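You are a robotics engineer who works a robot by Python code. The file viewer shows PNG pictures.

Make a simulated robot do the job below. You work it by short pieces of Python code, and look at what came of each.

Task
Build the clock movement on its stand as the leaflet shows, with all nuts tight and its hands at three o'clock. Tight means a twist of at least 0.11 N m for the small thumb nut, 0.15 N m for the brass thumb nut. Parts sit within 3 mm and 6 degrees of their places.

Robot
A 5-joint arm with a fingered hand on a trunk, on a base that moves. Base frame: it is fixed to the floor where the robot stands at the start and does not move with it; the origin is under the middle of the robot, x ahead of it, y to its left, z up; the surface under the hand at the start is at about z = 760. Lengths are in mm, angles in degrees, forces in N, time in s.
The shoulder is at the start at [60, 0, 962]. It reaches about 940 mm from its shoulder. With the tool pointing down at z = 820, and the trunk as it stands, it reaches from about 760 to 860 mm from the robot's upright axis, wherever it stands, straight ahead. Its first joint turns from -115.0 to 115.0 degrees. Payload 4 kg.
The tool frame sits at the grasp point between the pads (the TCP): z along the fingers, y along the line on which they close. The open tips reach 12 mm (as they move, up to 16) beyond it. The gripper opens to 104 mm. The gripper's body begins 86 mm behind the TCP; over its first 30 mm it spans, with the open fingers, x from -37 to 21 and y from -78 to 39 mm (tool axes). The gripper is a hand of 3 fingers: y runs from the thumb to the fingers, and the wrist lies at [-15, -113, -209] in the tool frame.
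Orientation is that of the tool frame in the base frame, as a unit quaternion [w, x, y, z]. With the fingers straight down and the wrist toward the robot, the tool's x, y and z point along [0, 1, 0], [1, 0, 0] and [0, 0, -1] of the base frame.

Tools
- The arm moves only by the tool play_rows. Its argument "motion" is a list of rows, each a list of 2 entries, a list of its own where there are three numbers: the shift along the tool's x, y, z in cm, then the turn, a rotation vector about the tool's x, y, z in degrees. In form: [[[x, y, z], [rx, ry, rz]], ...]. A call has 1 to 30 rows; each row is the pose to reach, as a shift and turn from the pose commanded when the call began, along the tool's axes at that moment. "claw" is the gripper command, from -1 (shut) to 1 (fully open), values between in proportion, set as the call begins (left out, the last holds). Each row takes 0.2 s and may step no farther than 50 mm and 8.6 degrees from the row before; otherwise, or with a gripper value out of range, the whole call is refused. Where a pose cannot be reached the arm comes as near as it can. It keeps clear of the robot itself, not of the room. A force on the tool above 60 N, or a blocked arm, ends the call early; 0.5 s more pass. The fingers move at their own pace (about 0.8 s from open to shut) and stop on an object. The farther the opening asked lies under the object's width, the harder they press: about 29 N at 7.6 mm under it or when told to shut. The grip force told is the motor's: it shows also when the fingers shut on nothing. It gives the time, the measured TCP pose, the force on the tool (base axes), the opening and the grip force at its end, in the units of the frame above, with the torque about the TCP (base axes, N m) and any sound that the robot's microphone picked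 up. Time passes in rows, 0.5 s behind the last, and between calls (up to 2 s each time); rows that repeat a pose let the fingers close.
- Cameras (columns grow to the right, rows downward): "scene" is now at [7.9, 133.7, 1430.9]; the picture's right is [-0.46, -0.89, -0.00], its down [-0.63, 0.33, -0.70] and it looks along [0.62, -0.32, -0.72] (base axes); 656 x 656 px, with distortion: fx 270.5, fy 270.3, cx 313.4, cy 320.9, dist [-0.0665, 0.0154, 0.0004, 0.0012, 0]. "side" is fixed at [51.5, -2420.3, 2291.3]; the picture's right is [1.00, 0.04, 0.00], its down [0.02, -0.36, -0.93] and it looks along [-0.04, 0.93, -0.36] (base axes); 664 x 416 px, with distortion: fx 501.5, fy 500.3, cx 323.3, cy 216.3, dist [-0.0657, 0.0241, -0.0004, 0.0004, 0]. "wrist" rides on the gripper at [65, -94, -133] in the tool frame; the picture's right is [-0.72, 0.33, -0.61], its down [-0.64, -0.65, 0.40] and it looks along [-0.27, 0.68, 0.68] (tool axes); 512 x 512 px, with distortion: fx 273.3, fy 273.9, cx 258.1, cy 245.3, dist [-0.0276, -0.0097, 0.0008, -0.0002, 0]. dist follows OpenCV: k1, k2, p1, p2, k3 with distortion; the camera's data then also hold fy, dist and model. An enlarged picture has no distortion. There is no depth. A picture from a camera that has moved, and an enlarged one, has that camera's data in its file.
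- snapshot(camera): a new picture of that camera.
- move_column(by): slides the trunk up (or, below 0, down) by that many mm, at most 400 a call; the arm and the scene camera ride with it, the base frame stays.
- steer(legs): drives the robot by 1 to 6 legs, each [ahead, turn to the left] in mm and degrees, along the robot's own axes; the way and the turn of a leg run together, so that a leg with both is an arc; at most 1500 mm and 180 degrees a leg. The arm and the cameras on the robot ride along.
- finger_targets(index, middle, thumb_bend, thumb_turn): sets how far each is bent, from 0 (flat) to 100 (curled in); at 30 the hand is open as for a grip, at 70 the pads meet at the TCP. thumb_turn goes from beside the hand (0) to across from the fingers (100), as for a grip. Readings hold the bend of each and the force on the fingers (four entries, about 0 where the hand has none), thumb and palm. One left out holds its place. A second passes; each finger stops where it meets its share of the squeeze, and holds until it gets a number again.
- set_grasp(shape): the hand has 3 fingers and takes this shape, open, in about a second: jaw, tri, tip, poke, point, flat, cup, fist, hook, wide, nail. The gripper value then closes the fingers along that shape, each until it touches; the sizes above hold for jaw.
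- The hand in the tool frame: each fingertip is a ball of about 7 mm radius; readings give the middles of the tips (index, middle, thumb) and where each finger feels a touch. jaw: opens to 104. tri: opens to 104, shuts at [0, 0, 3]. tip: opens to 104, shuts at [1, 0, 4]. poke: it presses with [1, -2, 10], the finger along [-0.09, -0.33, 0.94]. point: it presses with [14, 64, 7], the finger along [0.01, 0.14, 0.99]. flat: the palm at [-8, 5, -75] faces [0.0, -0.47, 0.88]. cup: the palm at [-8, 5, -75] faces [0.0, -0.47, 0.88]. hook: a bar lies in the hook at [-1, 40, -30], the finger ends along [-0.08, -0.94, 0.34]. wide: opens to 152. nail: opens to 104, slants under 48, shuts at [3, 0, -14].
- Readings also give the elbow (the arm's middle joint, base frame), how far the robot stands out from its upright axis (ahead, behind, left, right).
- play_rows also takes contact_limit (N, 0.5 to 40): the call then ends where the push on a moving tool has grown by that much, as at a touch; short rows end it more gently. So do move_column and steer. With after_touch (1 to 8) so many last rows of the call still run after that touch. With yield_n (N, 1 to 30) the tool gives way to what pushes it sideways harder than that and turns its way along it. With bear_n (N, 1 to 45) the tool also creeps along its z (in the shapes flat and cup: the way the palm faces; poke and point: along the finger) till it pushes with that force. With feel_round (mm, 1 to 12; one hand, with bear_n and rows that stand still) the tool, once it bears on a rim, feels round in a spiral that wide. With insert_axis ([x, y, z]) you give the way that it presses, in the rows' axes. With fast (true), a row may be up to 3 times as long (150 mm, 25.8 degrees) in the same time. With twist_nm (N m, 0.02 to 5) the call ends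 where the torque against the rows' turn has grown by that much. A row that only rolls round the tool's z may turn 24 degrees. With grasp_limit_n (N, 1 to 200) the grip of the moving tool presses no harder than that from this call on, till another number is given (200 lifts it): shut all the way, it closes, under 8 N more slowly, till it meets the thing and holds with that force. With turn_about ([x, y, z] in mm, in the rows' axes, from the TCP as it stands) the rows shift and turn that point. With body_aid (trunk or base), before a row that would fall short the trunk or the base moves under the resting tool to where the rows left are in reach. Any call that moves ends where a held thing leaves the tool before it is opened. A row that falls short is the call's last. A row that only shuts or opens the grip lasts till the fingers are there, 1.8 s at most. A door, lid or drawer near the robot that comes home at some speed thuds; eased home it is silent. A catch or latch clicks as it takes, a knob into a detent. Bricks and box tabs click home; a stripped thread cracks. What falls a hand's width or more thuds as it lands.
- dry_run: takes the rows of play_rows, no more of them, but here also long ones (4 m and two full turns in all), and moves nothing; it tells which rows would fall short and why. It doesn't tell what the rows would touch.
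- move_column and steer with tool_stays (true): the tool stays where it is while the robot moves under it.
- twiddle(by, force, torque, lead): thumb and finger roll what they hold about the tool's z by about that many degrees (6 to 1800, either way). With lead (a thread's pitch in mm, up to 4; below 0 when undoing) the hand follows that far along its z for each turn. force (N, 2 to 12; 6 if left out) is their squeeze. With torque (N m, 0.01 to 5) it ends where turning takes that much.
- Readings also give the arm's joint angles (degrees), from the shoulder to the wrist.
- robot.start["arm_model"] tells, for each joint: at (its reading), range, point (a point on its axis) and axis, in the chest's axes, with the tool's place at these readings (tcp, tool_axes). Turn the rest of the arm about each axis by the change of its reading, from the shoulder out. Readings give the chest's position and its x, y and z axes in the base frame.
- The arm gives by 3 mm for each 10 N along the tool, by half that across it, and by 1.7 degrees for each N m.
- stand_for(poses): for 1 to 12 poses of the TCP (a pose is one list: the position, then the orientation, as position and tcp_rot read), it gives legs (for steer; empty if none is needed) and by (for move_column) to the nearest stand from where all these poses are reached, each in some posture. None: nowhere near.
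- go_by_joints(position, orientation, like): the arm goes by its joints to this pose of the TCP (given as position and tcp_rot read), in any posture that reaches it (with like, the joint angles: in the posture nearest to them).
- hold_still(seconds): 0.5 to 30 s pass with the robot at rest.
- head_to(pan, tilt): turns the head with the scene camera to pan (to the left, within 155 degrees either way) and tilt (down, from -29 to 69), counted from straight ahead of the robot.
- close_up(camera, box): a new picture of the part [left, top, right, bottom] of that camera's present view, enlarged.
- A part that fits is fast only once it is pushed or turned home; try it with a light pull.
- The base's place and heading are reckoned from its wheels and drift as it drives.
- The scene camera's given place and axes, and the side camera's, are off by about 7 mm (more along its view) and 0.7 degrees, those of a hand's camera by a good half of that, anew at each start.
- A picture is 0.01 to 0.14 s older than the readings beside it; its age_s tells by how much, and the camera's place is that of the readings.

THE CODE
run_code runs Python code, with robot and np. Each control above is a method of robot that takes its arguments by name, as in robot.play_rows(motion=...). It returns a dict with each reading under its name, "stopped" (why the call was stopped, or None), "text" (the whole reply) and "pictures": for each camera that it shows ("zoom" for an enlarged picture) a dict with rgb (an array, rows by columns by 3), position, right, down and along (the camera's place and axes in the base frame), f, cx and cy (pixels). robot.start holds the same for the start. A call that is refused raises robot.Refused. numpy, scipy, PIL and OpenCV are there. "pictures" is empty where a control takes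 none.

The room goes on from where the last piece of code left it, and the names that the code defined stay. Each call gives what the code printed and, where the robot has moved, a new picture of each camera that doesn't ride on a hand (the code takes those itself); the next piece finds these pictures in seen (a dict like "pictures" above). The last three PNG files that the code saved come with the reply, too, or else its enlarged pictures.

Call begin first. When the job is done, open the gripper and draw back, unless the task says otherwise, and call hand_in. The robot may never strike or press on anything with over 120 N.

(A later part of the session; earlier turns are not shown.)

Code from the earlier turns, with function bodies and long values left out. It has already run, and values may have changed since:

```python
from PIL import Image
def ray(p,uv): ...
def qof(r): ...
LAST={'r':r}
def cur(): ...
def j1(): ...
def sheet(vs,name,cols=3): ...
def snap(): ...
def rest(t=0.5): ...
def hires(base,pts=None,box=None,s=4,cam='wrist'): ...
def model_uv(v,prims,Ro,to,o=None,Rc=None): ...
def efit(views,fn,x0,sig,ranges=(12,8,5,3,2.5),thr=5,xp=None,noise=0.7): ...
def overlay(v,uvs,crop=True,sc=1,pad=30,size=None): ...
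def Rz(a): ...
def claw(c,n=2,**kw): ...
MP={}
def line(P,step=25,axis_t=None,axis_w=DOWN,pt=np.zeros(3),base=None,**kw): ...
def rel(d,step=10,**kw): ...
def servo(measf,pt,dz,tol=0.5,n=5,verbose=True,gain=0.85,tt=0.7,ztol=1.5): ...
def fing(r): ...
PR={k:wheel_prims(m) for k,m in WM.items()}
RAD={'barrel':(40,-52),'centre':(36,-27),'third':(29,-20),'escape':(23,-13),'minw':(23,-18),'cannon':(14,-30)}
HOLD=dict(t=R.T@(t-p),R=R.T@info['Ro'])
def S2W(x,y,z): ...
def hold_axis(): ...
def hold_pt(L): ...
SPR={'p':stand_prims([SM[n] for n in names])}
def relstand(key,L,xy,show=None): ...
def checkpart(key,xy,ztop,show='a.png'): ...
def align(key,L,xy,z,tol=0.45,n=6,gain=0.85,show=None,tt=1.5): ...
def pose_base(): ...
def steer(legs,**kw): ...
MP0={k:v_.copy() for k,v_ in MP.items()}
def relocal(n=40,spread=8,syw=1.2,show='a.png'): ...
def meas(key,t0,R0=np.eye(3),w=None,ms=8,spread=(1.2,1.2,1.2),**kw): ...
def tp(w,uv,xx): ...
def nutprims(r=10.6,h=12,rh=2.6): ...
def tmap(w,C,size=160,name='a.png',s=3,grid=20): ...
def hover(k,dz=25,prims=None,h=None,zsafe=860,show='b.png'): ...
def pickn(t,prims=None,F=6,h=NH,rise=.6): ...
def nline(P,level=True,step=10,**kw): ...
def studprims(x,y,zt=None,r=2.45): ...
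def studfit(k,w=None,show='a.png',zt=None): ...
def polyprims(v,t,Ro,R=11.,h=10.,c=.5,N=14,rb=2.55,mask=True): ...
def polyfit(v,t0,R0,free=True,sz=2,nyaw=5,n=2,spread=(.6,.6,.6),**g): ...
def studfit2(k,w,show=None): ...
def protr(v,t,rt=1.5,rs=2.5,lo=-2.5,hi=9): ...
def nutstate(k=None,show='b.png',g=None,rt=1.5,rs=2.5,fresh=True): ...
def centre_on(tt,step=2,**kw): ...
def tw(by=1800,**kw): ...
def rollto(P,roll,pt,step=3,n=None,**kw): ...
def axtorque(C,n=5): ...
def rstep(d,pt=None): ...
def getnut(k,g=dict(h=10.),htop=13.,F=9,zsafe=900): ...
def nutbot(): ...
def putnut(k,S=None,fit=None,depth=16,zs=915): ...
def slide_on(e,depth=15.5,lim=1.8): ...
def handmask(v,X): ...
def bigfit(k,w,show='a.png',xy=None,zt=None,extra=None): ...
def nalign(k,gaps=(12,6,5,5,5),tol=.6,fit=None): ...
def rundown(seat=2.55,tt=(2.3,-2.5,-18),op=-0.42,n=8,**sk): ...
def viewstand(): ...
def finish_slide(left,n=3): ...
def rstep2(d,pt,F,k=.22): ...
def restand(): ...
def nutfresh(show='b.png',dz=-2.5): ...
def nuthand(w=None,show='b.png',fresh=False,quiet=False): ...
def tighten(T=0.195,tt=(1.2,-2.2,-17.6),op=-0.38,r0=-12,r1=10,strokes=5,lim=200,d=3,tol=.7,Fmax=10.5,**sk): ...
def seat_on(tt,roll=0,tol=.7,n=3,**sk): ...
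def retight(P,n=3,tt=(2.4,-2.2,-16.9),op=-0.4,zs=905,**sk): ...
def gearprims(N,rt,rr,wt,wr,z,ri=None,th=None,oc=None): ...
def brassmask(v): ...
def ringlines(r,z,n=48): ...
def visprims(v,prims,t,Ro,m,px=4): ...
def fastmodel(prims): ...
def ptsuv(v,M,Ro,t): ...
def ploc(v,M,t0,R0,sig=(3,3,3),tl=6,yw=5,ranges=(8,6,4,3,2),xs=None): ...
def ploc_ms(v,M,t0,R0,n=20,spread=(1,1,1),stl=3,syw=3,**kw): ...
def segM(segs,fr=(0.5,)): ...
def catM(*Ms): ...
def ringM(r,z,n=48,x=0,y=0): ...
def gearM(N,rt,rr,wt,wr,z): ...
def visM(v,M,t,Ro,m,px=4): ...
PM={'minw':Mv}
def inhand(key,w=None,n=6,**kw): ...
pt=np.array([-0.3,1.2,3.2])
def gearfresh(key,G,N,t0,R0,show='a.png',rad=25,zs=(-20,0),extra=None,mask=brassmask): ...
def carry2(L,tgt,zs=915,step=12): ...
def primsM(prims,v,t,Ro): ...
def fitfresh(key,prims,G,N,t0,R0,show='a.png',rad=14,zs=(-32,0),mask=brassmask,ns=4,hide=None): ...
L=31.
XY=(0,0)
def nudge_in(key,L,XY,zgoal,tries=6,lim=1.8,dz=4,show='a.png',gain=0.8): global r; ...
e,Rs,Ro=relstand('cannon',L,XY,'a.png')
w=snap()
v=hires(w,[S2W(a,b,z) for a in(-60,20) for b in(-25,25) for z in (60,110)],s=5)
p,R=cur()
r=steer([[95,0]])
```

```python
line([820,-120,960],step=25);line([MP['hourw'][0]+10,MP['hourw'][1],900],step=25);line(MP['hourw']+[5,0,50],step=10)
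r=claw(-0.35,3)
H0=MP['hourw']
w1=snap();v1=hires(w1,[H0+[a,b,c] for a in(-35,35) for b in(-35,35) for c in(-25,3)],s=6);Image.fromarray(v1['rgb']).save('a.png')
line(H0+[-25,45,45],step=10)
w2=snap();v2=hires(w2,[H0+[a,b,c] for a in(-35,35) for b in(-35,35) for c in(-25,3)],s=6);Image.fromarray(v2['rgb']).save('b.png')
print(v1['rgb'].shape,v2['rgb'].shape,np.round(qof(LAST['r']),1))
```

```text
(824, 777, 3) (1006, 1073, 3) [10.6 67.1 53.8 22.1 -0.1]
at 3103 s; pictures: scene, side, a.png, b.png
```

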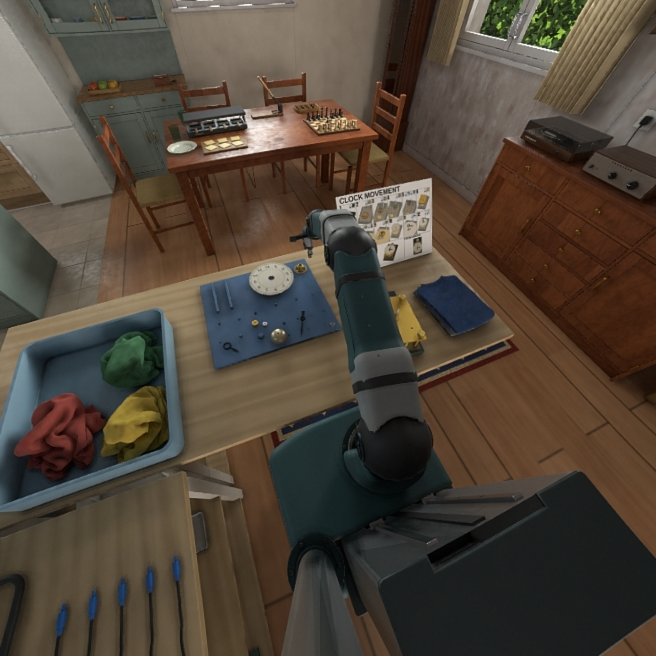

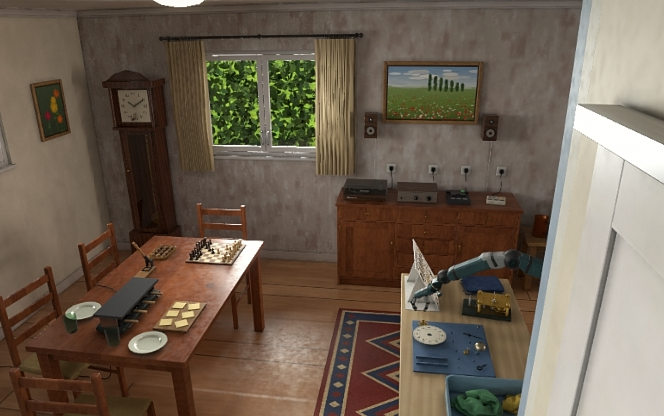

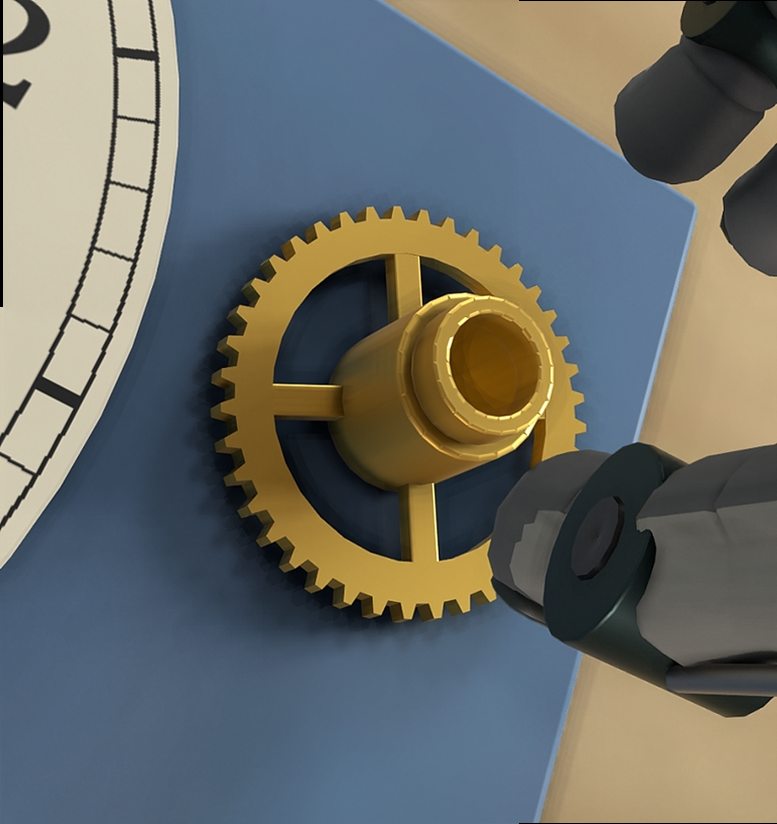

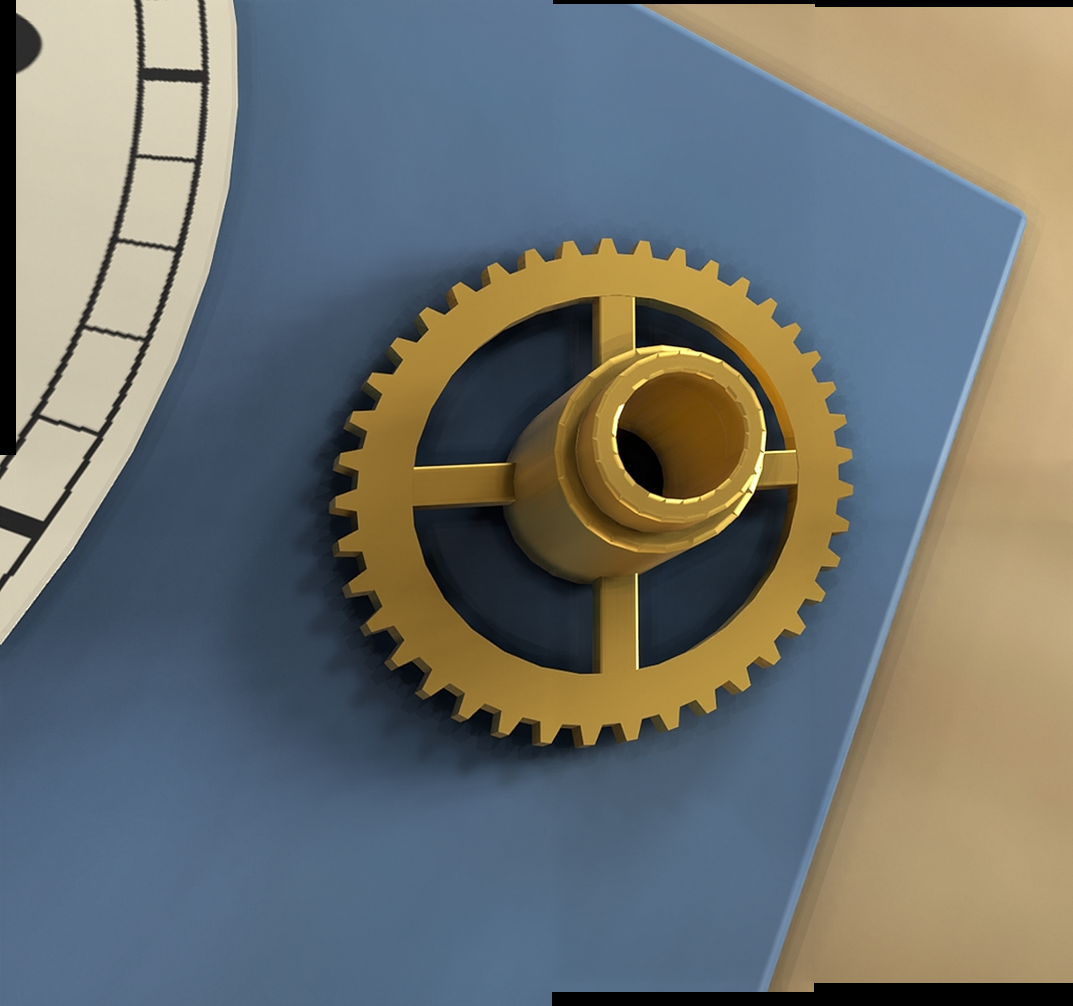

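```python
def hwprims(m):
    r1,rb,d1,r2,zw,ri=m[:6]
    return [('circ',0,0,0,r1-.2,28),('circ',0,0,-.4,rb,20),('near',0,0,-d1-.2,r2-.2,16,80),('cyl',0,0,r2,zw+2,-d1-1.5,8),('circ',0,0,zw,ri,64)]
def onplane(v,uv,z): o,d=ray(v,uv);return o+d*(z-o[2])/d[2]
c2=onplane(v2,(605,485),771.7);c1=onplane(v1,(402,408),771.7);print(c1,c2)
for z in (790,792,794): print(z,onplane(v2,(680,434),z),onplane(v1,(492,363),z))
print('ri',np.linalg.norm(onplane(v2,(413,485),771.7)-onplane(v2,(797,470),771.7))/2,'rt',np.linalg.norm(onplane(v2,(605,239),771.7)-onplane(v2,(588,743),771.7))/2)
x0=np.r_[c1,c2,9,6.5,4,10.5,-21,19.9]
def fn(x,i):
    m=x[6:];return model_uv([v1,v2][i],hwprims(m),np.eye(3),x[3*i:3*i+3]-[0,0,m[4]])
x,info=efit([v1,v2],fn,x0,[2,2,.3,2,2,.3,1,1,1.5,1,2,1],ranges=(14,10,7,5,4,3,2));print(x,info['inl'],info['med'])
sheet([overlay(v1,fn(x,0)[0],size=700),overlay(v2,fn(x,1)[0],size=700)],'a.png',2)
HWm=x[6:].copy();tH=x[3:6]-[0,0,HWm[4]];res=[]
for N in (38,39,40,41,42):
    G=gearM(N,HWm[5]+7.0,HWm[5]+5.1,1.1,2.4,HWm[4])
    for y in np.arange(0,360/N,2.):
        b=ploc(v2,G,tH,Rz(y),sig=(.3,.3,.3),tl=.05,yw=3);res.append((b[2]['score'],N,y)+b)
res.sort(key=lambda a:-a[0]);print([(a[0],a[1],a[2]) for a in res[:5]]);Image.fromarray(overlay(v2,res[0][5]['uv'],size=700)).save('b.png')
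```

```text
[ 564.77 -182.58  771.7 ] [ 563.95 -182.34  771.7 ]
790 [ 561.81 -181.27  790.  ] [ 562.11 -180.63  790.  ]
792 [ 562.52 -181.7   792.  ] [ 563.2  -181.52  792.  ]
794 [ 563.23 -182.13  794.  ] [ 564.3  -182.42  794.  ]
ri 20.824917717656124 rt 27.717856222020732
[ 562.96 -181.    771.68  562.39 -181.52  771.78    9.18    6.81    6.07   10.97  -19.94   20.94] 0.84 0.34
[(0.953, 40, np.float64(2.0)), (0.953, 40, np.float64(4.0)), (0.335, 41, np.float64(2.0)), (0.33, 39, np.float64(8.0)), (0.317, 41, np.float64(6.0))]
at 3103 s; pictures: a.png, b.png
```

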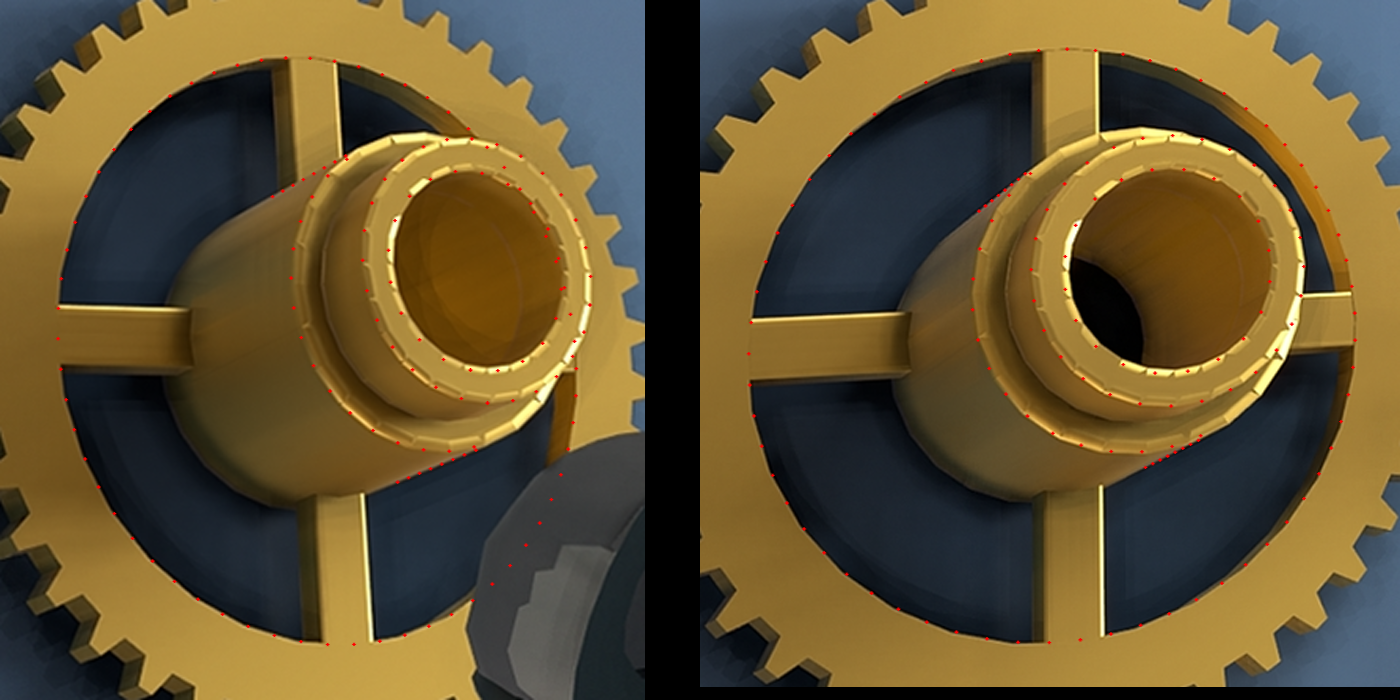

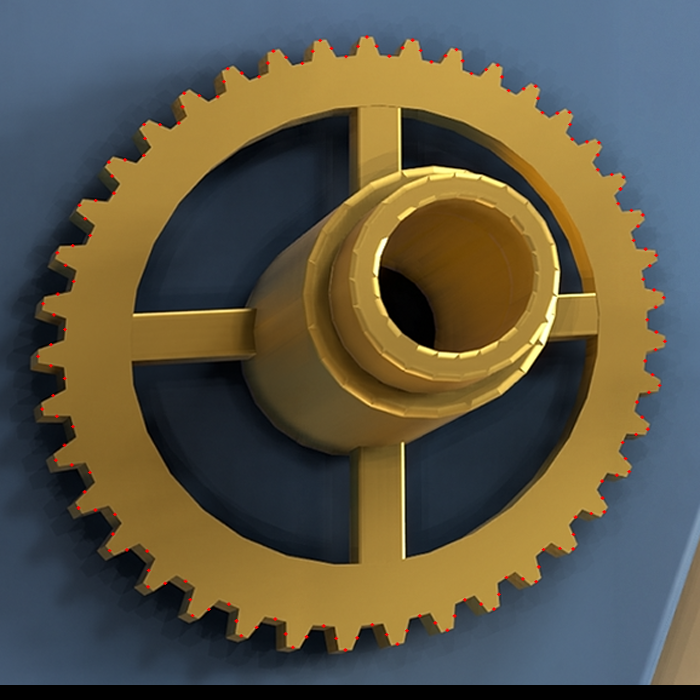

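```python
PR['hourw']=hwprims(HWm);RAD['hourw']=(28,-21);GH=gearM(40,HWm[5]+7.0,HWm[5]+5.1,1.1,2.4,HWm[4]);MP['hourw']=tH.copy()
line(tH+[0,0,25],pt=pt,step=10);r=claw(-0.4,3)
line(tH+[0,0,10],pt=pt,step=6,contact_limit=3)
t,p,R,info,v=servo(lambda:meas('hourw',MP['hourw'],sig=(3,3,1)),pt,10,tol=0.8);MP['hourw']=t
r=rel([0,0,(t[2]-8.5)-(p+R@pt)[2]],step=2,contact_limit=1.8);fing(r)
t,p,R,info,v=servo(lambda:meas('hourw',MP['hourw'],sig=(2,2,1),ms=12),pt,-10,tol=0.8,n=3,tt=2,ztol=1);MP['hourw']=t;print(R.T@(t-p),info['score'])
Image.fromarray(overlay(v,info['uv'],crop=False,size=700)).save('a.png')
```

```text
err [0.6  0.03 1.04] tilt [ 0.19 -0.18] 0.69
  w 30.8 gf 0.0 ff [0.1, 0.4, 0.0, 0.0, 0.0, 0.0] tips [[9.5, 23.0, 4.4], [-8.7, 22.7, 3.4], [-0.3, -23.6, 2.8]] F [-0.3, 0.4, 0.6] M [0.05, -0.02, 0.0] [('touch', [None, [-12.3, 20.5, 11.2], None])]
 err [ 1.56 -1.11 -0.55] tilt [ 0.18 -0.26] 0.6
 err [ 1.4  -0.02  0.31] tilt [ 0.26 -0.12] 0.49
 err [0.02 0.65 0.03] tilt [ 0.26 -0.2 ] 0.55
[-0.98  1.3  -6.83] 0.46
at 3110 s; pictures: scene, side, a.png
```

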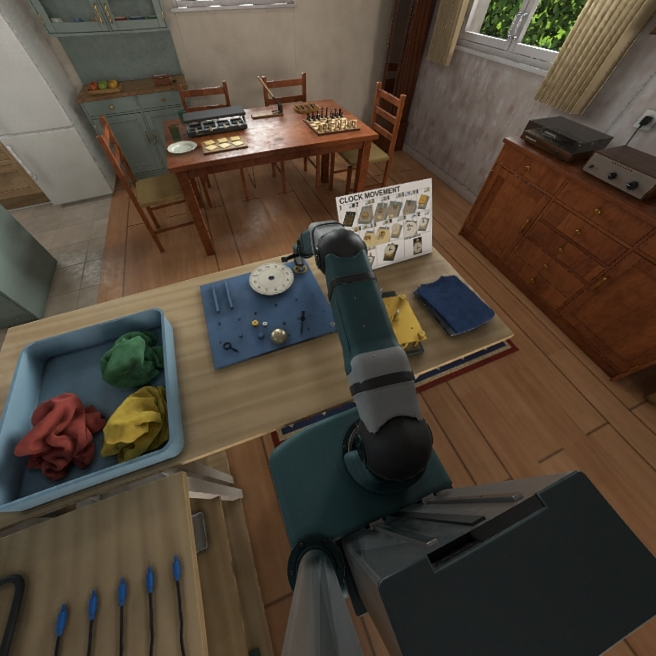

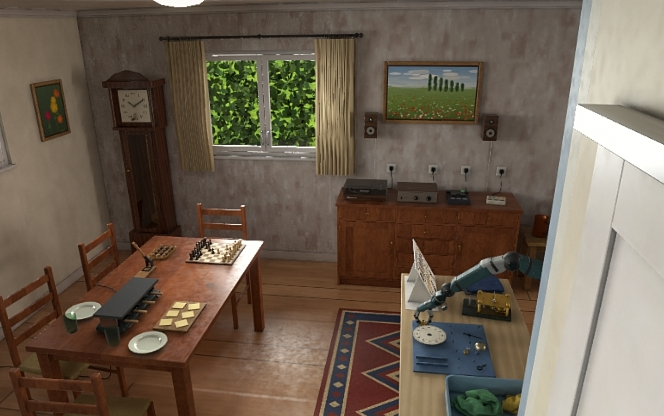

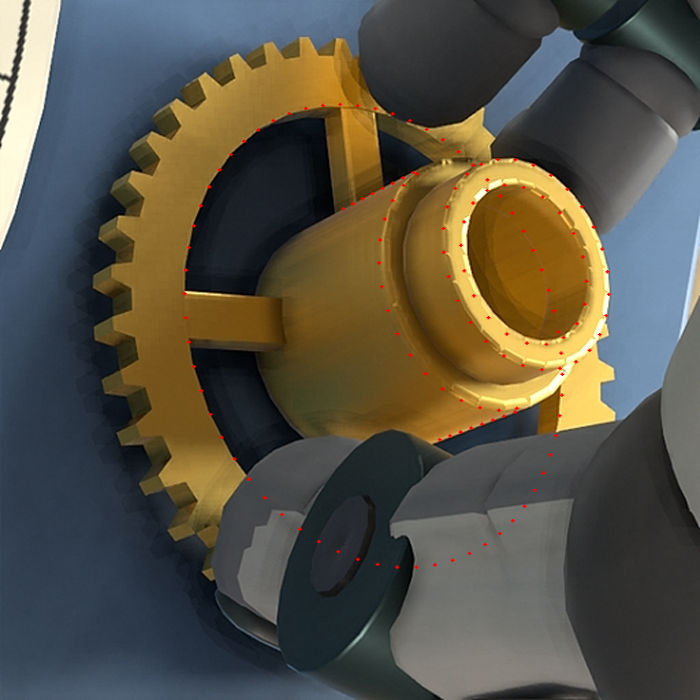

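```python
fing(LAST['r']);rel([0,0,0.8])
r=claw(-1,7,grasp_limit_n=4);fing(r)
r=claw(-1,4,grasp_limit_n=9);fing(r)
r=rel([0,0,5],step=2,contact_limit=4);fing(r);fing(rest(2))
p,R=cur();fitfresh('hourw',PR['hourw'],GH,40,p+R@np.array([0,.5,-7.]),np.eye(3),rad=29,zs=(-24,0),hide=10.9,ns=6)
```

```text
w 31.7 gf 0.1 ff [0.3, 0.1, 0.0, 0.0, 0.0, 0.0] tips [[9.5, 23.0, 4.4], [-8.2, 22.9, 3.2], [-0.3, -23.6, 2.8]] F [-0.3, -0.3, 0.4] M [-0.04, 0.02, 0.04] [('touch', [[9.9, 24.5, 11.8], None, None])]
  w 15.8 gf 3.5 ff [3.8, 1.3, 0.0, 0.0, 3.8, 0.0] tips [[9.1, 13.4, 4.0], [-9.5, 12.9, 3.8], [-0.9, -22.0, 4.3]] F [0.2, 0.8, 1.4] M [0.01, 0.02, 0.0] [('touch', [[8.0, 10.6, 7.0], [-6.5, 9.2, 3.9], [-0.6, -25.3, 11.4]])]
  w 16.0 gf 9.3 ff [7.6, 3.0, 0.0, 0.1, 8.4, 0.0] tips [[9.1, 13.4, 4.0], [-8.2, 13.2, 2.7], [-1.6, -22.0, 4.3]] F [0.6, 0.3, 1.2] M [-0.01, -0.04, 0.01] [('touch', [[7.1, 10.1, 5.5], [-6.2, 8.2, 4.4], [0.1, -24.9, 12.5]])]
  w 13.3 gf 8.9 ff [3.6, 4.0, 0.1, 0.1, 6.6, 0.1] tips [[10.1, 10.3, 3.8], [-8.7, 11.4, 3.9], [0.9, -17.1, 3.2]] F [0.4, -0.4, -0.1] M [-0.02, -0.01, 0.0] [('touch', [[5.2, 6.8, 3.8], [-6.7, 7.7, 3.5], [0.9, -11.7, 3.4]])]
  w 13.2 gf 9.0 ff [3.9, 5.4, 0.0, 0.1, 6.9, 0.0] tips [[7.9, 10.0, 4.4], [-8.9, 11.6, 3.6], [-1.1, -19.0, 3.3]] F [0.3, 0.0, -1.6] M [0.01, 0.02, -0.03] [('touch', [[4.8, 6.2, 4.2], [-5.6, 7.3, 2.7], [0.2, -12.1, 2.7]])]
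hourw [-1.01 -1.1  -6.32] tilt [-1.69  0.51] 0.654 160
at 3116 s; pictures: scene, side, a.png
```

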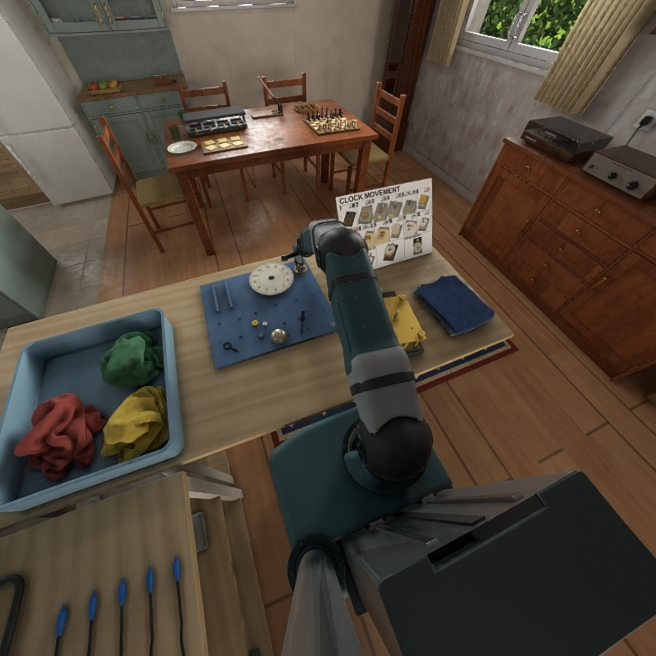

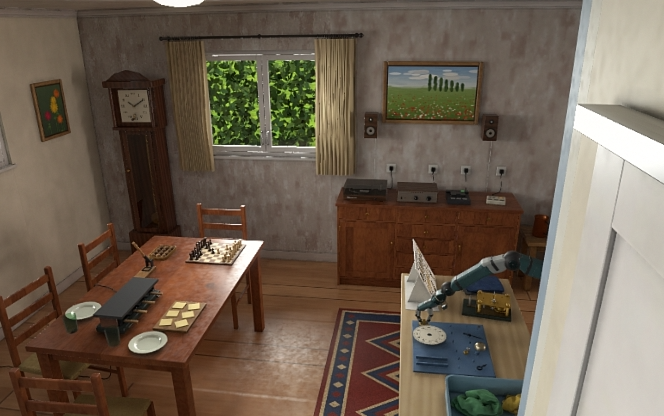

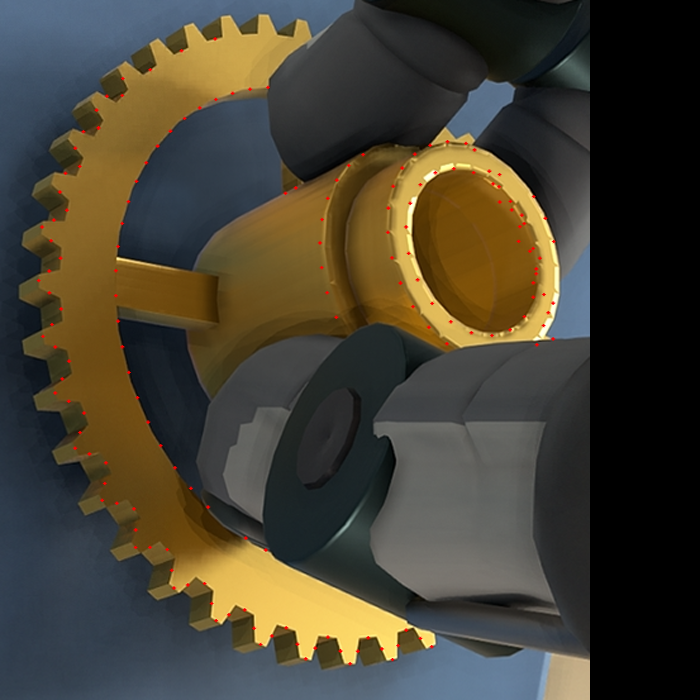

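```python
Pm,Tm=PM['hourw'];Pm=Pm*[.993,.993,1];Pm[Pm[:,2]<-19,2]-=0.6;PM['hourw']=(Pm,Tm);HOLD['t']=np.array([-.4,-2,-8.]);L=24.
inhand('hourw',n=12)
r=rel([0,0,32],step=5);fing(r)
r=line([820,-170,815],axis_t=hold_axis(),pt=hold_pt(L),step=10);fing(r)
if not r['stopped']:
    inhand('hourw');r=line([850,-150,912],axis_t=hold_axis(),pt=hold_pt(L),step=8);fing(r)
if not r['stopped']:
    r=carry2(L,S2W(0,0,109),zs=912);fing(r)
    e,Rs,Ro=align('hourw',L,XY,113,tol=0.8,show='a.png',n=4)
```

```text
in hand [-0.64 -1.65 -7.7 ] part tilt [-1.52  0.65] yaw-stand -86.0 tool tilt [ 0.21 -0.15] 0.734 0.26
  w 12.3 gf 8.6 ff [4.0, 5.4, 0.1, 0.0, 6.9, 0.0] tips [[7.9, 10.0, 4.4], [-8.9, 11.6, 3.6], [-1.1, -19.0, 3.3]] F [0.1, -0.6, -0.5] M [0.01, -0.02, -0.02] [('touch', [[4.6, 7.1, 3.8], [-6.2, 7.7, 2.6], [0.3, -12.4, 3.0]])]
  w 12.3 gf 9.4 ff [4.1, 5.1, 0.1, 0.1, 7.0, 0.1] tips [[8.8, 9.3, 3.5], [-8.9, 11.6, 3.6], [-1.1, -19.0, 3.3]] F [-1.0, 0.7, -0.9] M [-0.03, -0.01, -0.01] [('touch', [[4.5, 6.2, 4.4], [-6.2, 7.5, 2.9], [0.5, -12.4, 3.7]])]
in hand [-0.7  -2.01 -7.3 ] part tilt [ 0.45 -1.8 ] yaw-stand -87.1 tool tilt [ 1.56 -1.23] 0.657 0.25
  w 12.1 gf 9.2 ff [4.3, 4.9, 0.0, 0.0, 6.9, 0.0] tips [[8.8, 9.3, 3.5], [-8.9, 11.6, 3.6], [-1.1, -19.0, 3.3]] F [-0.2, -0.7, -0.3] M [0.03, 0.01, -0.02] [('touch', [[4.5, 5.5, 4.7], [-5.6, 7.0, 3.2], [0.4, -11.6, 2.6]])]
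  w 12.1 gf 9.2 ff [4.3, 4.8, 0.0, 0.0, 6.9, 0.1] tips [[8.8, 9.3, 3.5], [-8.9, 11.6, 3.6], [-1.1, -19.0, 3.3]] F [-0.2, -0.1, -0.8] M [0.01, -0.02, -0.03] [('touch', [[5.1, 5.3, 3.5], [-6.2, 6.9, 3.0], [0.3, -12.4, 2.7]])]
in hand [-0.52 -2.13 -7.17] part tilt [ 0.2  -0.36] yaw-stand -119.1 tool tilt [ 1.26 -0.24] 0.607 0.25
  bottom rel. target [  1.4   -0.58 126.99] stand off [-0.17 -0.54 -0.27] 0.66 0.4
in hand [-0.5  -2.16 -7.23] part tilt [ 0.29 -0.41] yaw-stand -119.1 tool tilt [ 1.35 -0.22] 0.612 0.24
  bottom rel. target [  0.47  -1.06 113.05] stand off [-0.16 -0.5  -0.71] 0.62 0.47
in hand [-0.5  -2.18 -7.26] part tilt [ 0.4  -0.35] yaw-stand -119.0 tool tilt [ 1.44 -0.2 ] 0.591 0.28
  bottom rel. target [  0.13  -0.37 112.62] stand off [-1.27 -1.29 -0.68] 0.62 0.46
at 3132 s; pictures: scene, side, a.png
```

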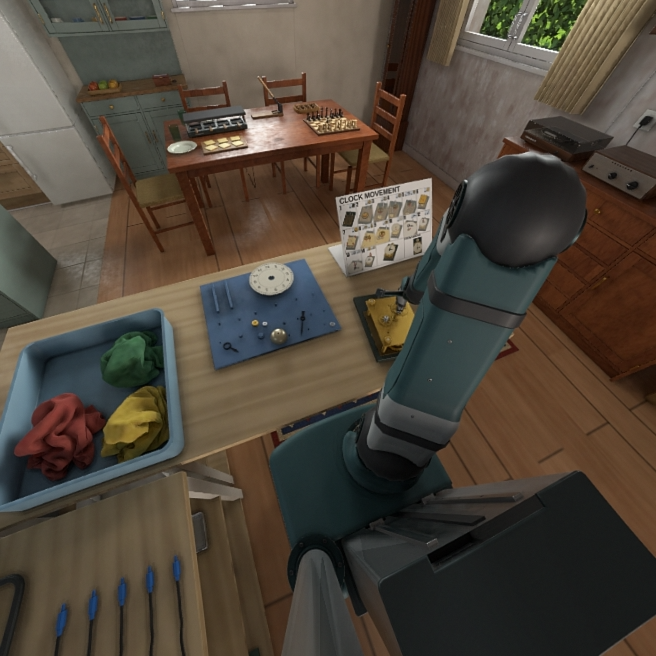

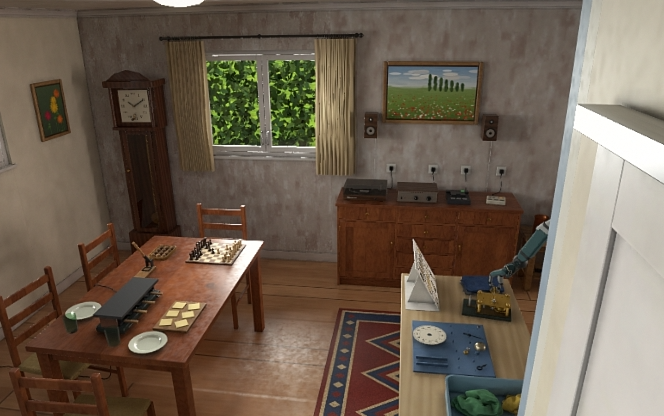

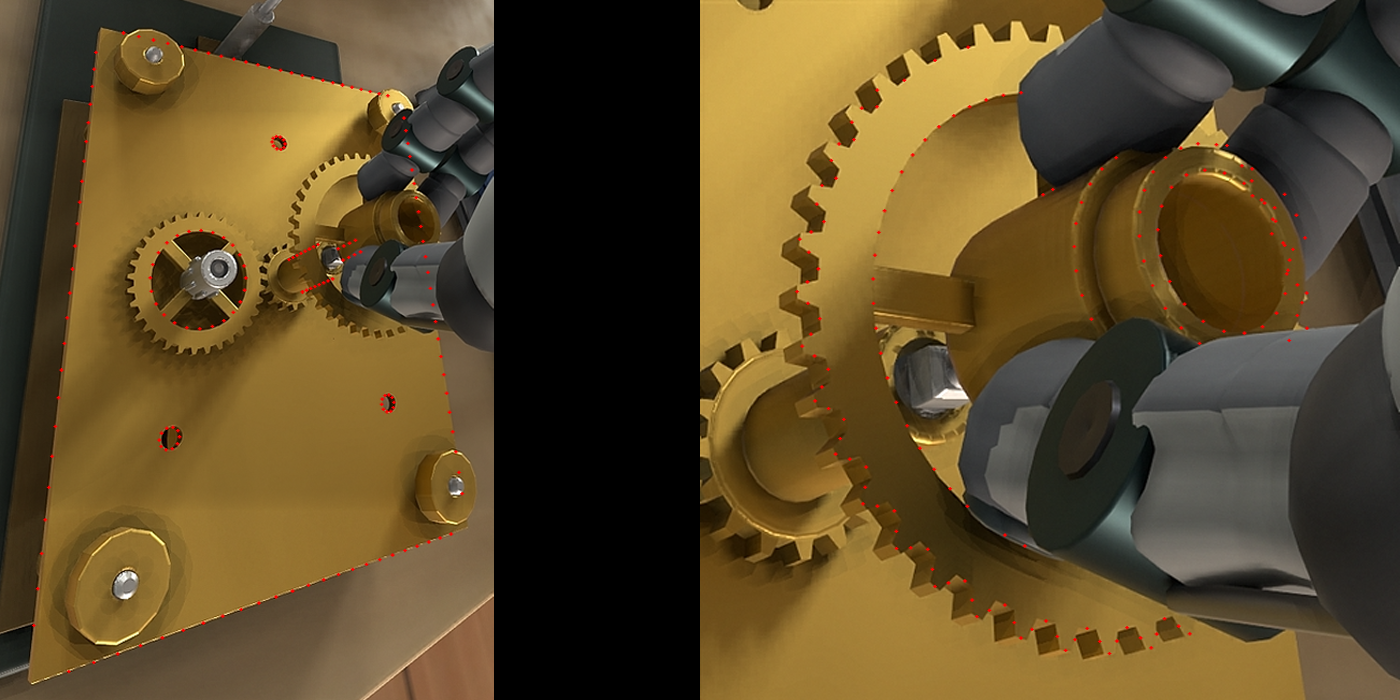

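```python
r=rel([0,0,-17],step=1.5,contact_limit=2);fing(r)
e,Rs,Ro=align('hourw',L,XY,94,tol=0.5,n=4)
e=nudge_in('hourw',L,XY,85,tries=6,dz=4)
```

```text
w 12.1 gf 9.1 ff [4.3, 4.8, 0.0, 0.0, 6.9, 0.1] tips [[8.8, 9.3, 3.5], [-8.9, 11.6, 3.6], [-1.1, -19.0, 3.3]] F [-0.6, -0.1, -1.0] M [0.0, -0.01, 0.03] [('touch', [[4.9, 5.3, 3.6], [-5.5, 7.6, 3.2], [-0.1, -12.9, 2.7]])]
in hand [-0.47 -2.2  -7.28] part tilt [ 0.47 -0.36] yaw-stand -118.9 tool tilt [ 1.52 -0.11] 0.565 0.27
  bottom rel. target [-1.51  0.79 96.91] stand off [-0.94 -0.89  0.01] 0.57 0.43
in hand [-0.45 -2.2  -7.29] part tilt [ 0.36 -0.5 ] yaw-stand -119.2 tool tilt [ 1.48 -0.22] 0.554 0.26
  bottom rel. target [-0.36  0.42 95.33] stand off [-1.09 -0.7  -0.05] 0.61 0.41
in hand [-0.45 -2.2  -7.29] part tilt [ 0.37 -0.55] yaw-stand -119.2 tool tilt [ 1.47 -0.28] 0.557 0.27
  bottom rel. target [ 0.05 -0.53 92.47] stand off [-0.69 -0.9  -0.14] 0.64 0.42
in hand [-0.44 -2.2  -7.31] part tilt [ 0.29 -0.52] yaw-stand -119.1 tool tilt [ 1.42 -0.23] 0.563 0.23
  bottom rel. target [-0.31 -0.55 93.25] stand off [-1.11 -0.73 -0.04] 0.59 0.37
in hand [-0.44 -2.21 -7.31] part tilt [ 0.32 -0.53] yaw-stand -119.1 tool tilt [ 1.42 -0.23] 0.567 0.23
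  bottom rel. target [-0.23 -0.54 93.24] stand off [-1.12 -0.79 -0.03] 0.59 0.38
   F [0.0, -0.9, 0.8]
in hand [-0.51 -2.15 -7.21] part tilt [ 0.35 -0.32] yaw-stand -119.0 tool tilt [ 1.42 -0.23] 0.556 0.31
  bottom rel. target [ 0.06  0.86 90.37] stand off [-1.43 -1.34 -0.49] 0.59 0.26
   F [-0.9, 0.4, -0.6]
in hand [-0.44 -2.2  -7.3 ] part tilt [ 0.37 -0.55] yaw-stand -119.1 tool tilt [ 1.45 -0.28] 0.537 0.28
  bottom rel. target [ 0.16 -0.92 86.87] stand off [-1.86 -0.98  0.23] 0.6 0.35
   F [-0.2, 0.3, -0.7]
in hand [-0.45 -2.21 -7.31] part tilt [ 0.34 -0.6 ] yaw-stand -119.1 tool tilt [ 1.41 -0.32] 0.546 0.3
  bottom rel. target [ 0.77  0.19 83.58] stand off [-1.45 -1.12 -1.4 ] 0.6 0.52
at 3142 s; pictures: scene, side, a.png
```

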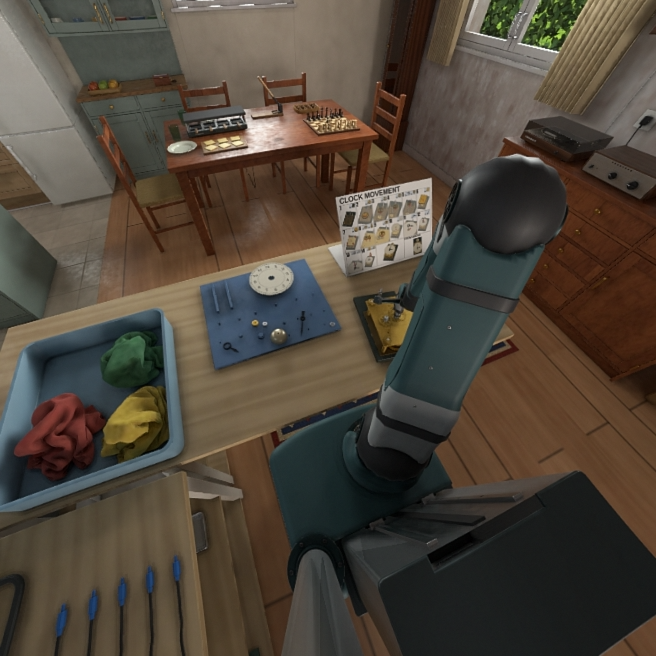

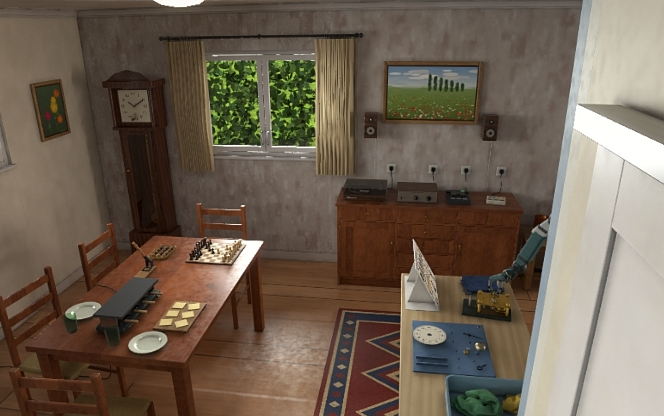

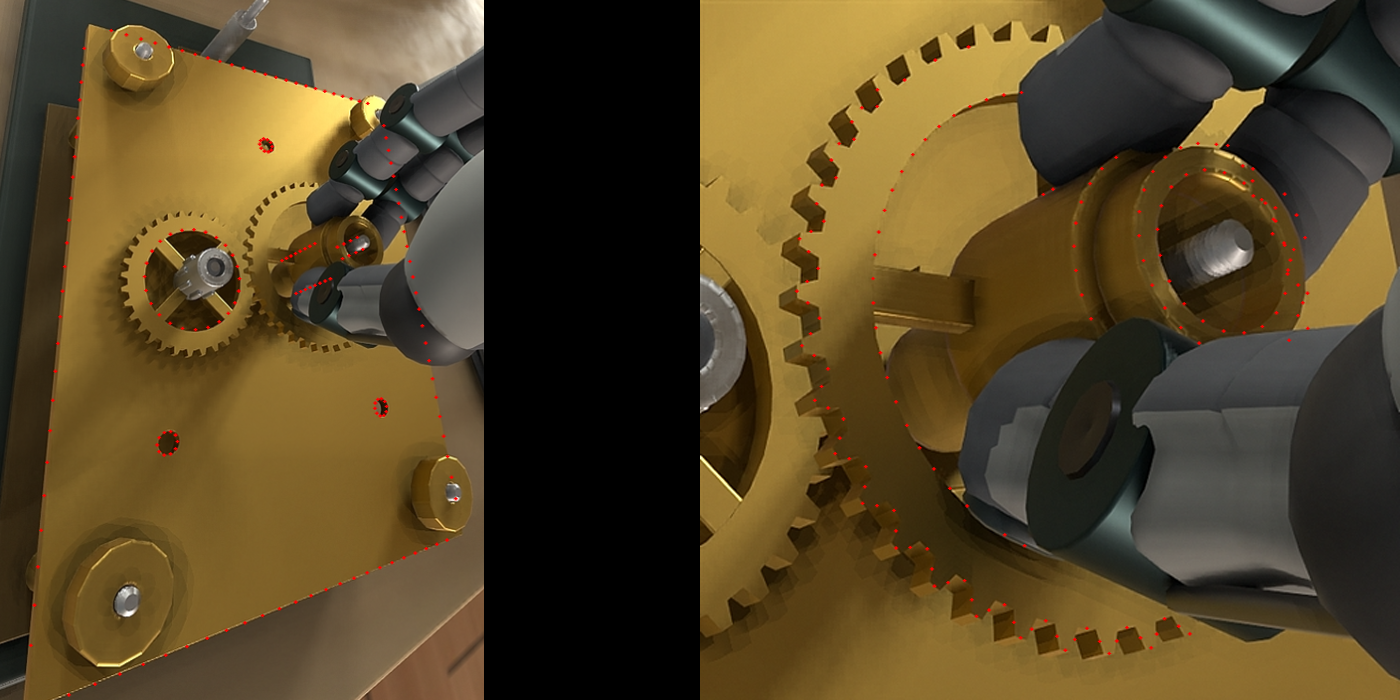

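```python
for k in range(4):
    r=rel(Rs@[-e[0]*.5,-e[1]*.5,-min(8,e[2]-62.5)],step=0.9,contact_limit=2.2);fing(r)
    e,Rs,Ro=relstand('hourw',L,XY,'a.png')
    if r['stopped'] and r['ft_force'][2]>0.8 or e[2]<65.5: break
```

```text
w 12.1 gf 9.7 ff [4.3, 5.0, 0.0, 0.0, 6.8, 0.1] tips [[8.8, 9.3, 3.5], [-8.9, 11.6, 3.6], [-1.1, -19.0, 3.3]] F [0.0, -0.4, -0.6] M [0.02, -0.01, 0.02] [('touch', [[5.1, 6.1, 3.7], [-5.5, 6.9, 3.2], [0.3, -12.0, 2.3]])]
in hand [-0.43 -2.24 -7.34] part tilt [ 0.37 -0.57] yaw-stand -119.2 tool tilt [ 1.43 -0.23] 0.577 0.29
  bottom rel. target [ 0.3   0.13 75.37] stand off [-1.23 -1.35  0.2 ] 0.57 0.48
  w 12.1 gf 8.9 ff [4.4, 4.8, 0.0, 0.1, 6.9, 0.0] tips [[8.8, 9.3, 3.5], [-8.9, 11.6, 3.6], [-1.1, -19.0, 3.3]] F [-0.5, 0.6, -0.3] M [0.01, 0.0, -0.01] [('touch', [[5.8, 6.0, 3.7], [-5.5, 6.5, 2.9], [0.1, -11.9, 2.7]])]
in hand [-0.45 -2.18 -7.24] part tilt [ 0.29 -0.49] yaw-stand -119.3 tool tilt [ 1.43 -0.23] 0.494 0.24
  bottom rel. target [-0.24  1.12 66.5 ] stand off [-0.18 -0.81 -1.82] 0.62 0.2
STOP: stopped in row 3: the force on the tool changed by as much as was asked; the commanded pose now lies on the row's line, as far along as the tool got
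  w 12.0 gf 9.1 ff [4.3, 5.0, 0.0, 0.1, 7.3, 0.0] tips [[8.8, 9.3, 3.5], [-8.9, 11.6, 3.6], [-1.1, -19.0, 3.3]] F [0.3, -0.7, 0.4] M [-0.01, 0.0, 0.02] [('touch', [[5.1, 5.5, 3.7], [-6.9, 7.7, 2.9], [0.0, -11.8, 2.8]])]
in hand [-0.47 -2.11 -7.44] part tilt [-0.01 -0.21] yaw-stand -119.3 tool tilt [ 1.43 -0.23] 0.481 0.24
  bottom rel. target [-0.45  0.35 66.11] stand off [-0.31 -0.69 -1.43] 0.63 0.29
STOP: stopped in row 3: the force on the tool changed by as much as was asked; the commanded pose now lies on the row's line, as far along as the tool got
  w 12.0 gf 8.6 ff [4.5, 4.9, 0.0, 0.1, 7.2, 0.0] tips [[8.8, 9.3, 3.5], [-8.9, 11.6, 3.6], [-1.1, -19.0, 3.3]] F [0.3, -0.9, 1.6] M [-0.02, -0.01, -0.01] [('touch', [[6.1, 6.5, 4.7], [-5.4, 7.0, 2.6], [0.0, -11.8, 3.2]])]
in hand [-0.53 -2.   -7.35] part tilt [ 0.05 -0.01] yaw-stand -119.2 tool tilt [ 1.41 -0.27] 0.518 0.29
  bottom rel. target [ 0.21 -0.45 65.87] stand off [-0.9  -0.54  0.1 ] 0.64 0.27
at 3149 s; pictures: scene, side, a.png
```

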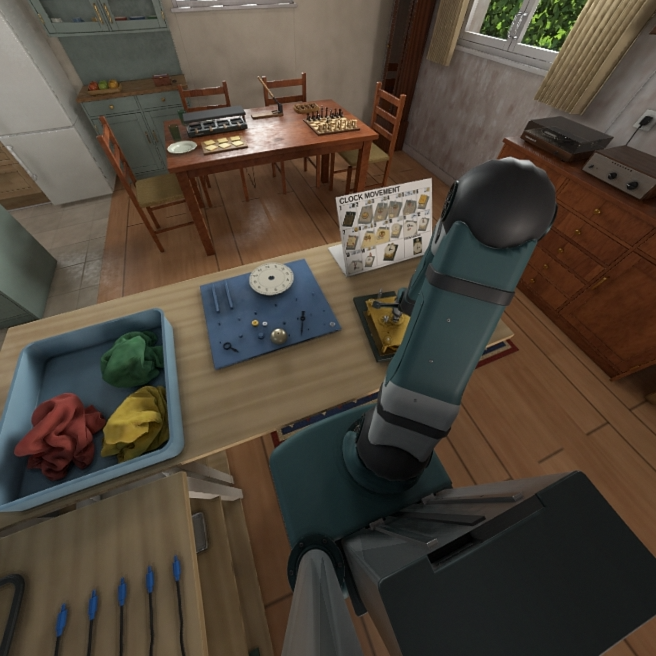

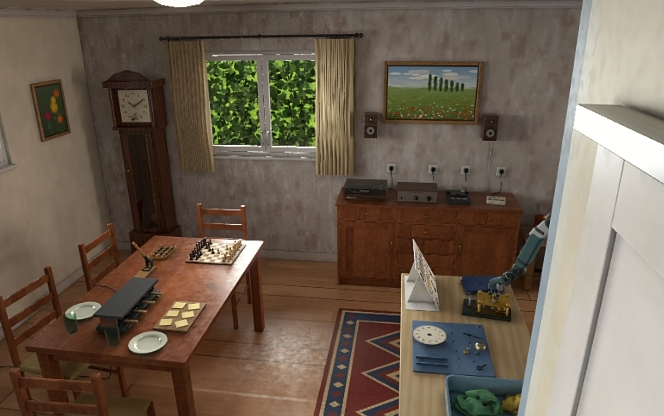

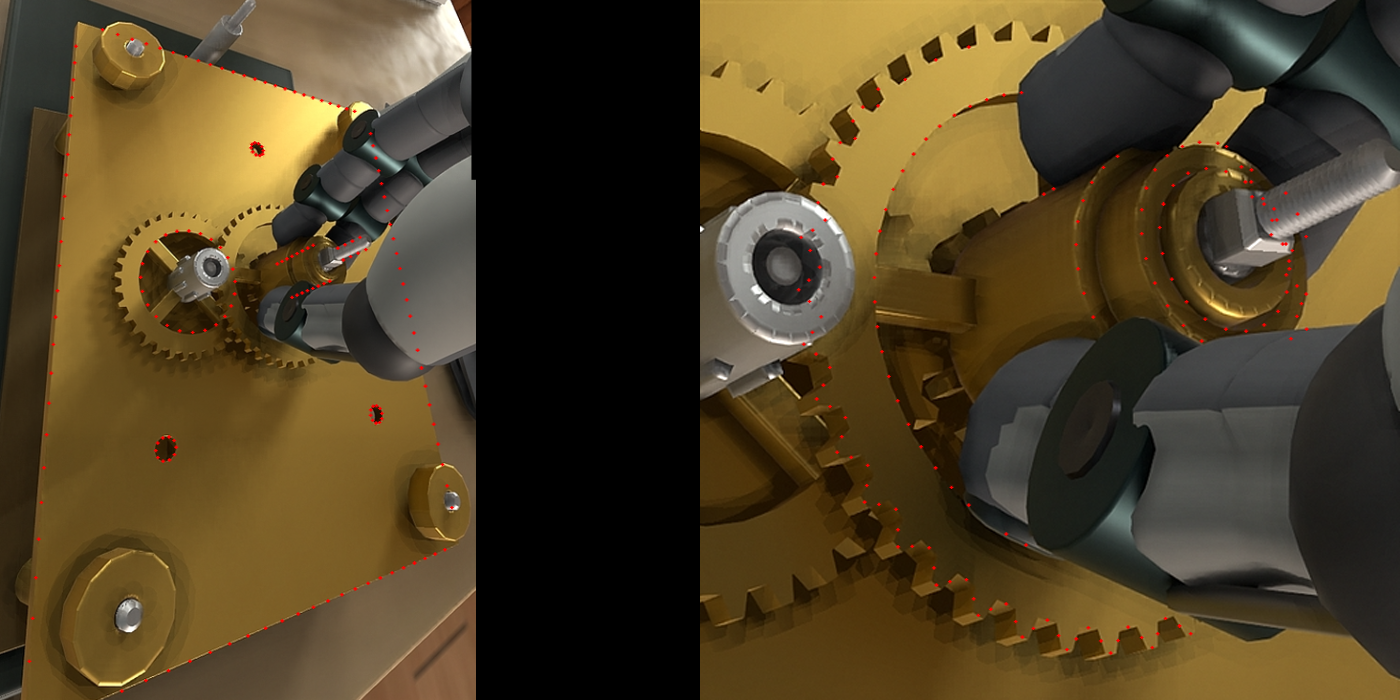

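```python
r=claw(-0.45,4);fing(r)
r=rel([0,0,36],step=3,contact_limit=2.5);r=rel([0,0,20],step=8,contact_limit=4)
p,R=cur();line(p+R@[-25,-5,0],step=8)
SPR['p']=[q for q in SPR['p'] if not (q[0]=='cyl' and q[3]==6.13)]
checkpart('hourw',XY,89)
w=snap();v=hires(w,[S2W(a,b,z) for a in(-60,30) for b in(-30,30) for z in (60,110)],s=6);Image.fromarray(v['rgb']).save('b.png')
```

```text
w 29.4 gf 0.1 ff [0.0, 0.0, 0.0, 0.0, 0.0, 0.0] tips [[9.9, 20.4, 3.8], [-8.2, 20.5, 3.2], [0.0, -21.0, 2.2]] F [-1.0, 0.1, -0.2] M [-0.02, 0.0, 0.01] []
hourw top rel. [ 1.9   1.39 -0.41] tilt [0.07 0.  ] 0.84 stand [-0.65 -0.23 -0.21] 0.8
at 3156 s; pictures: scene, side, a.png, b.png
```

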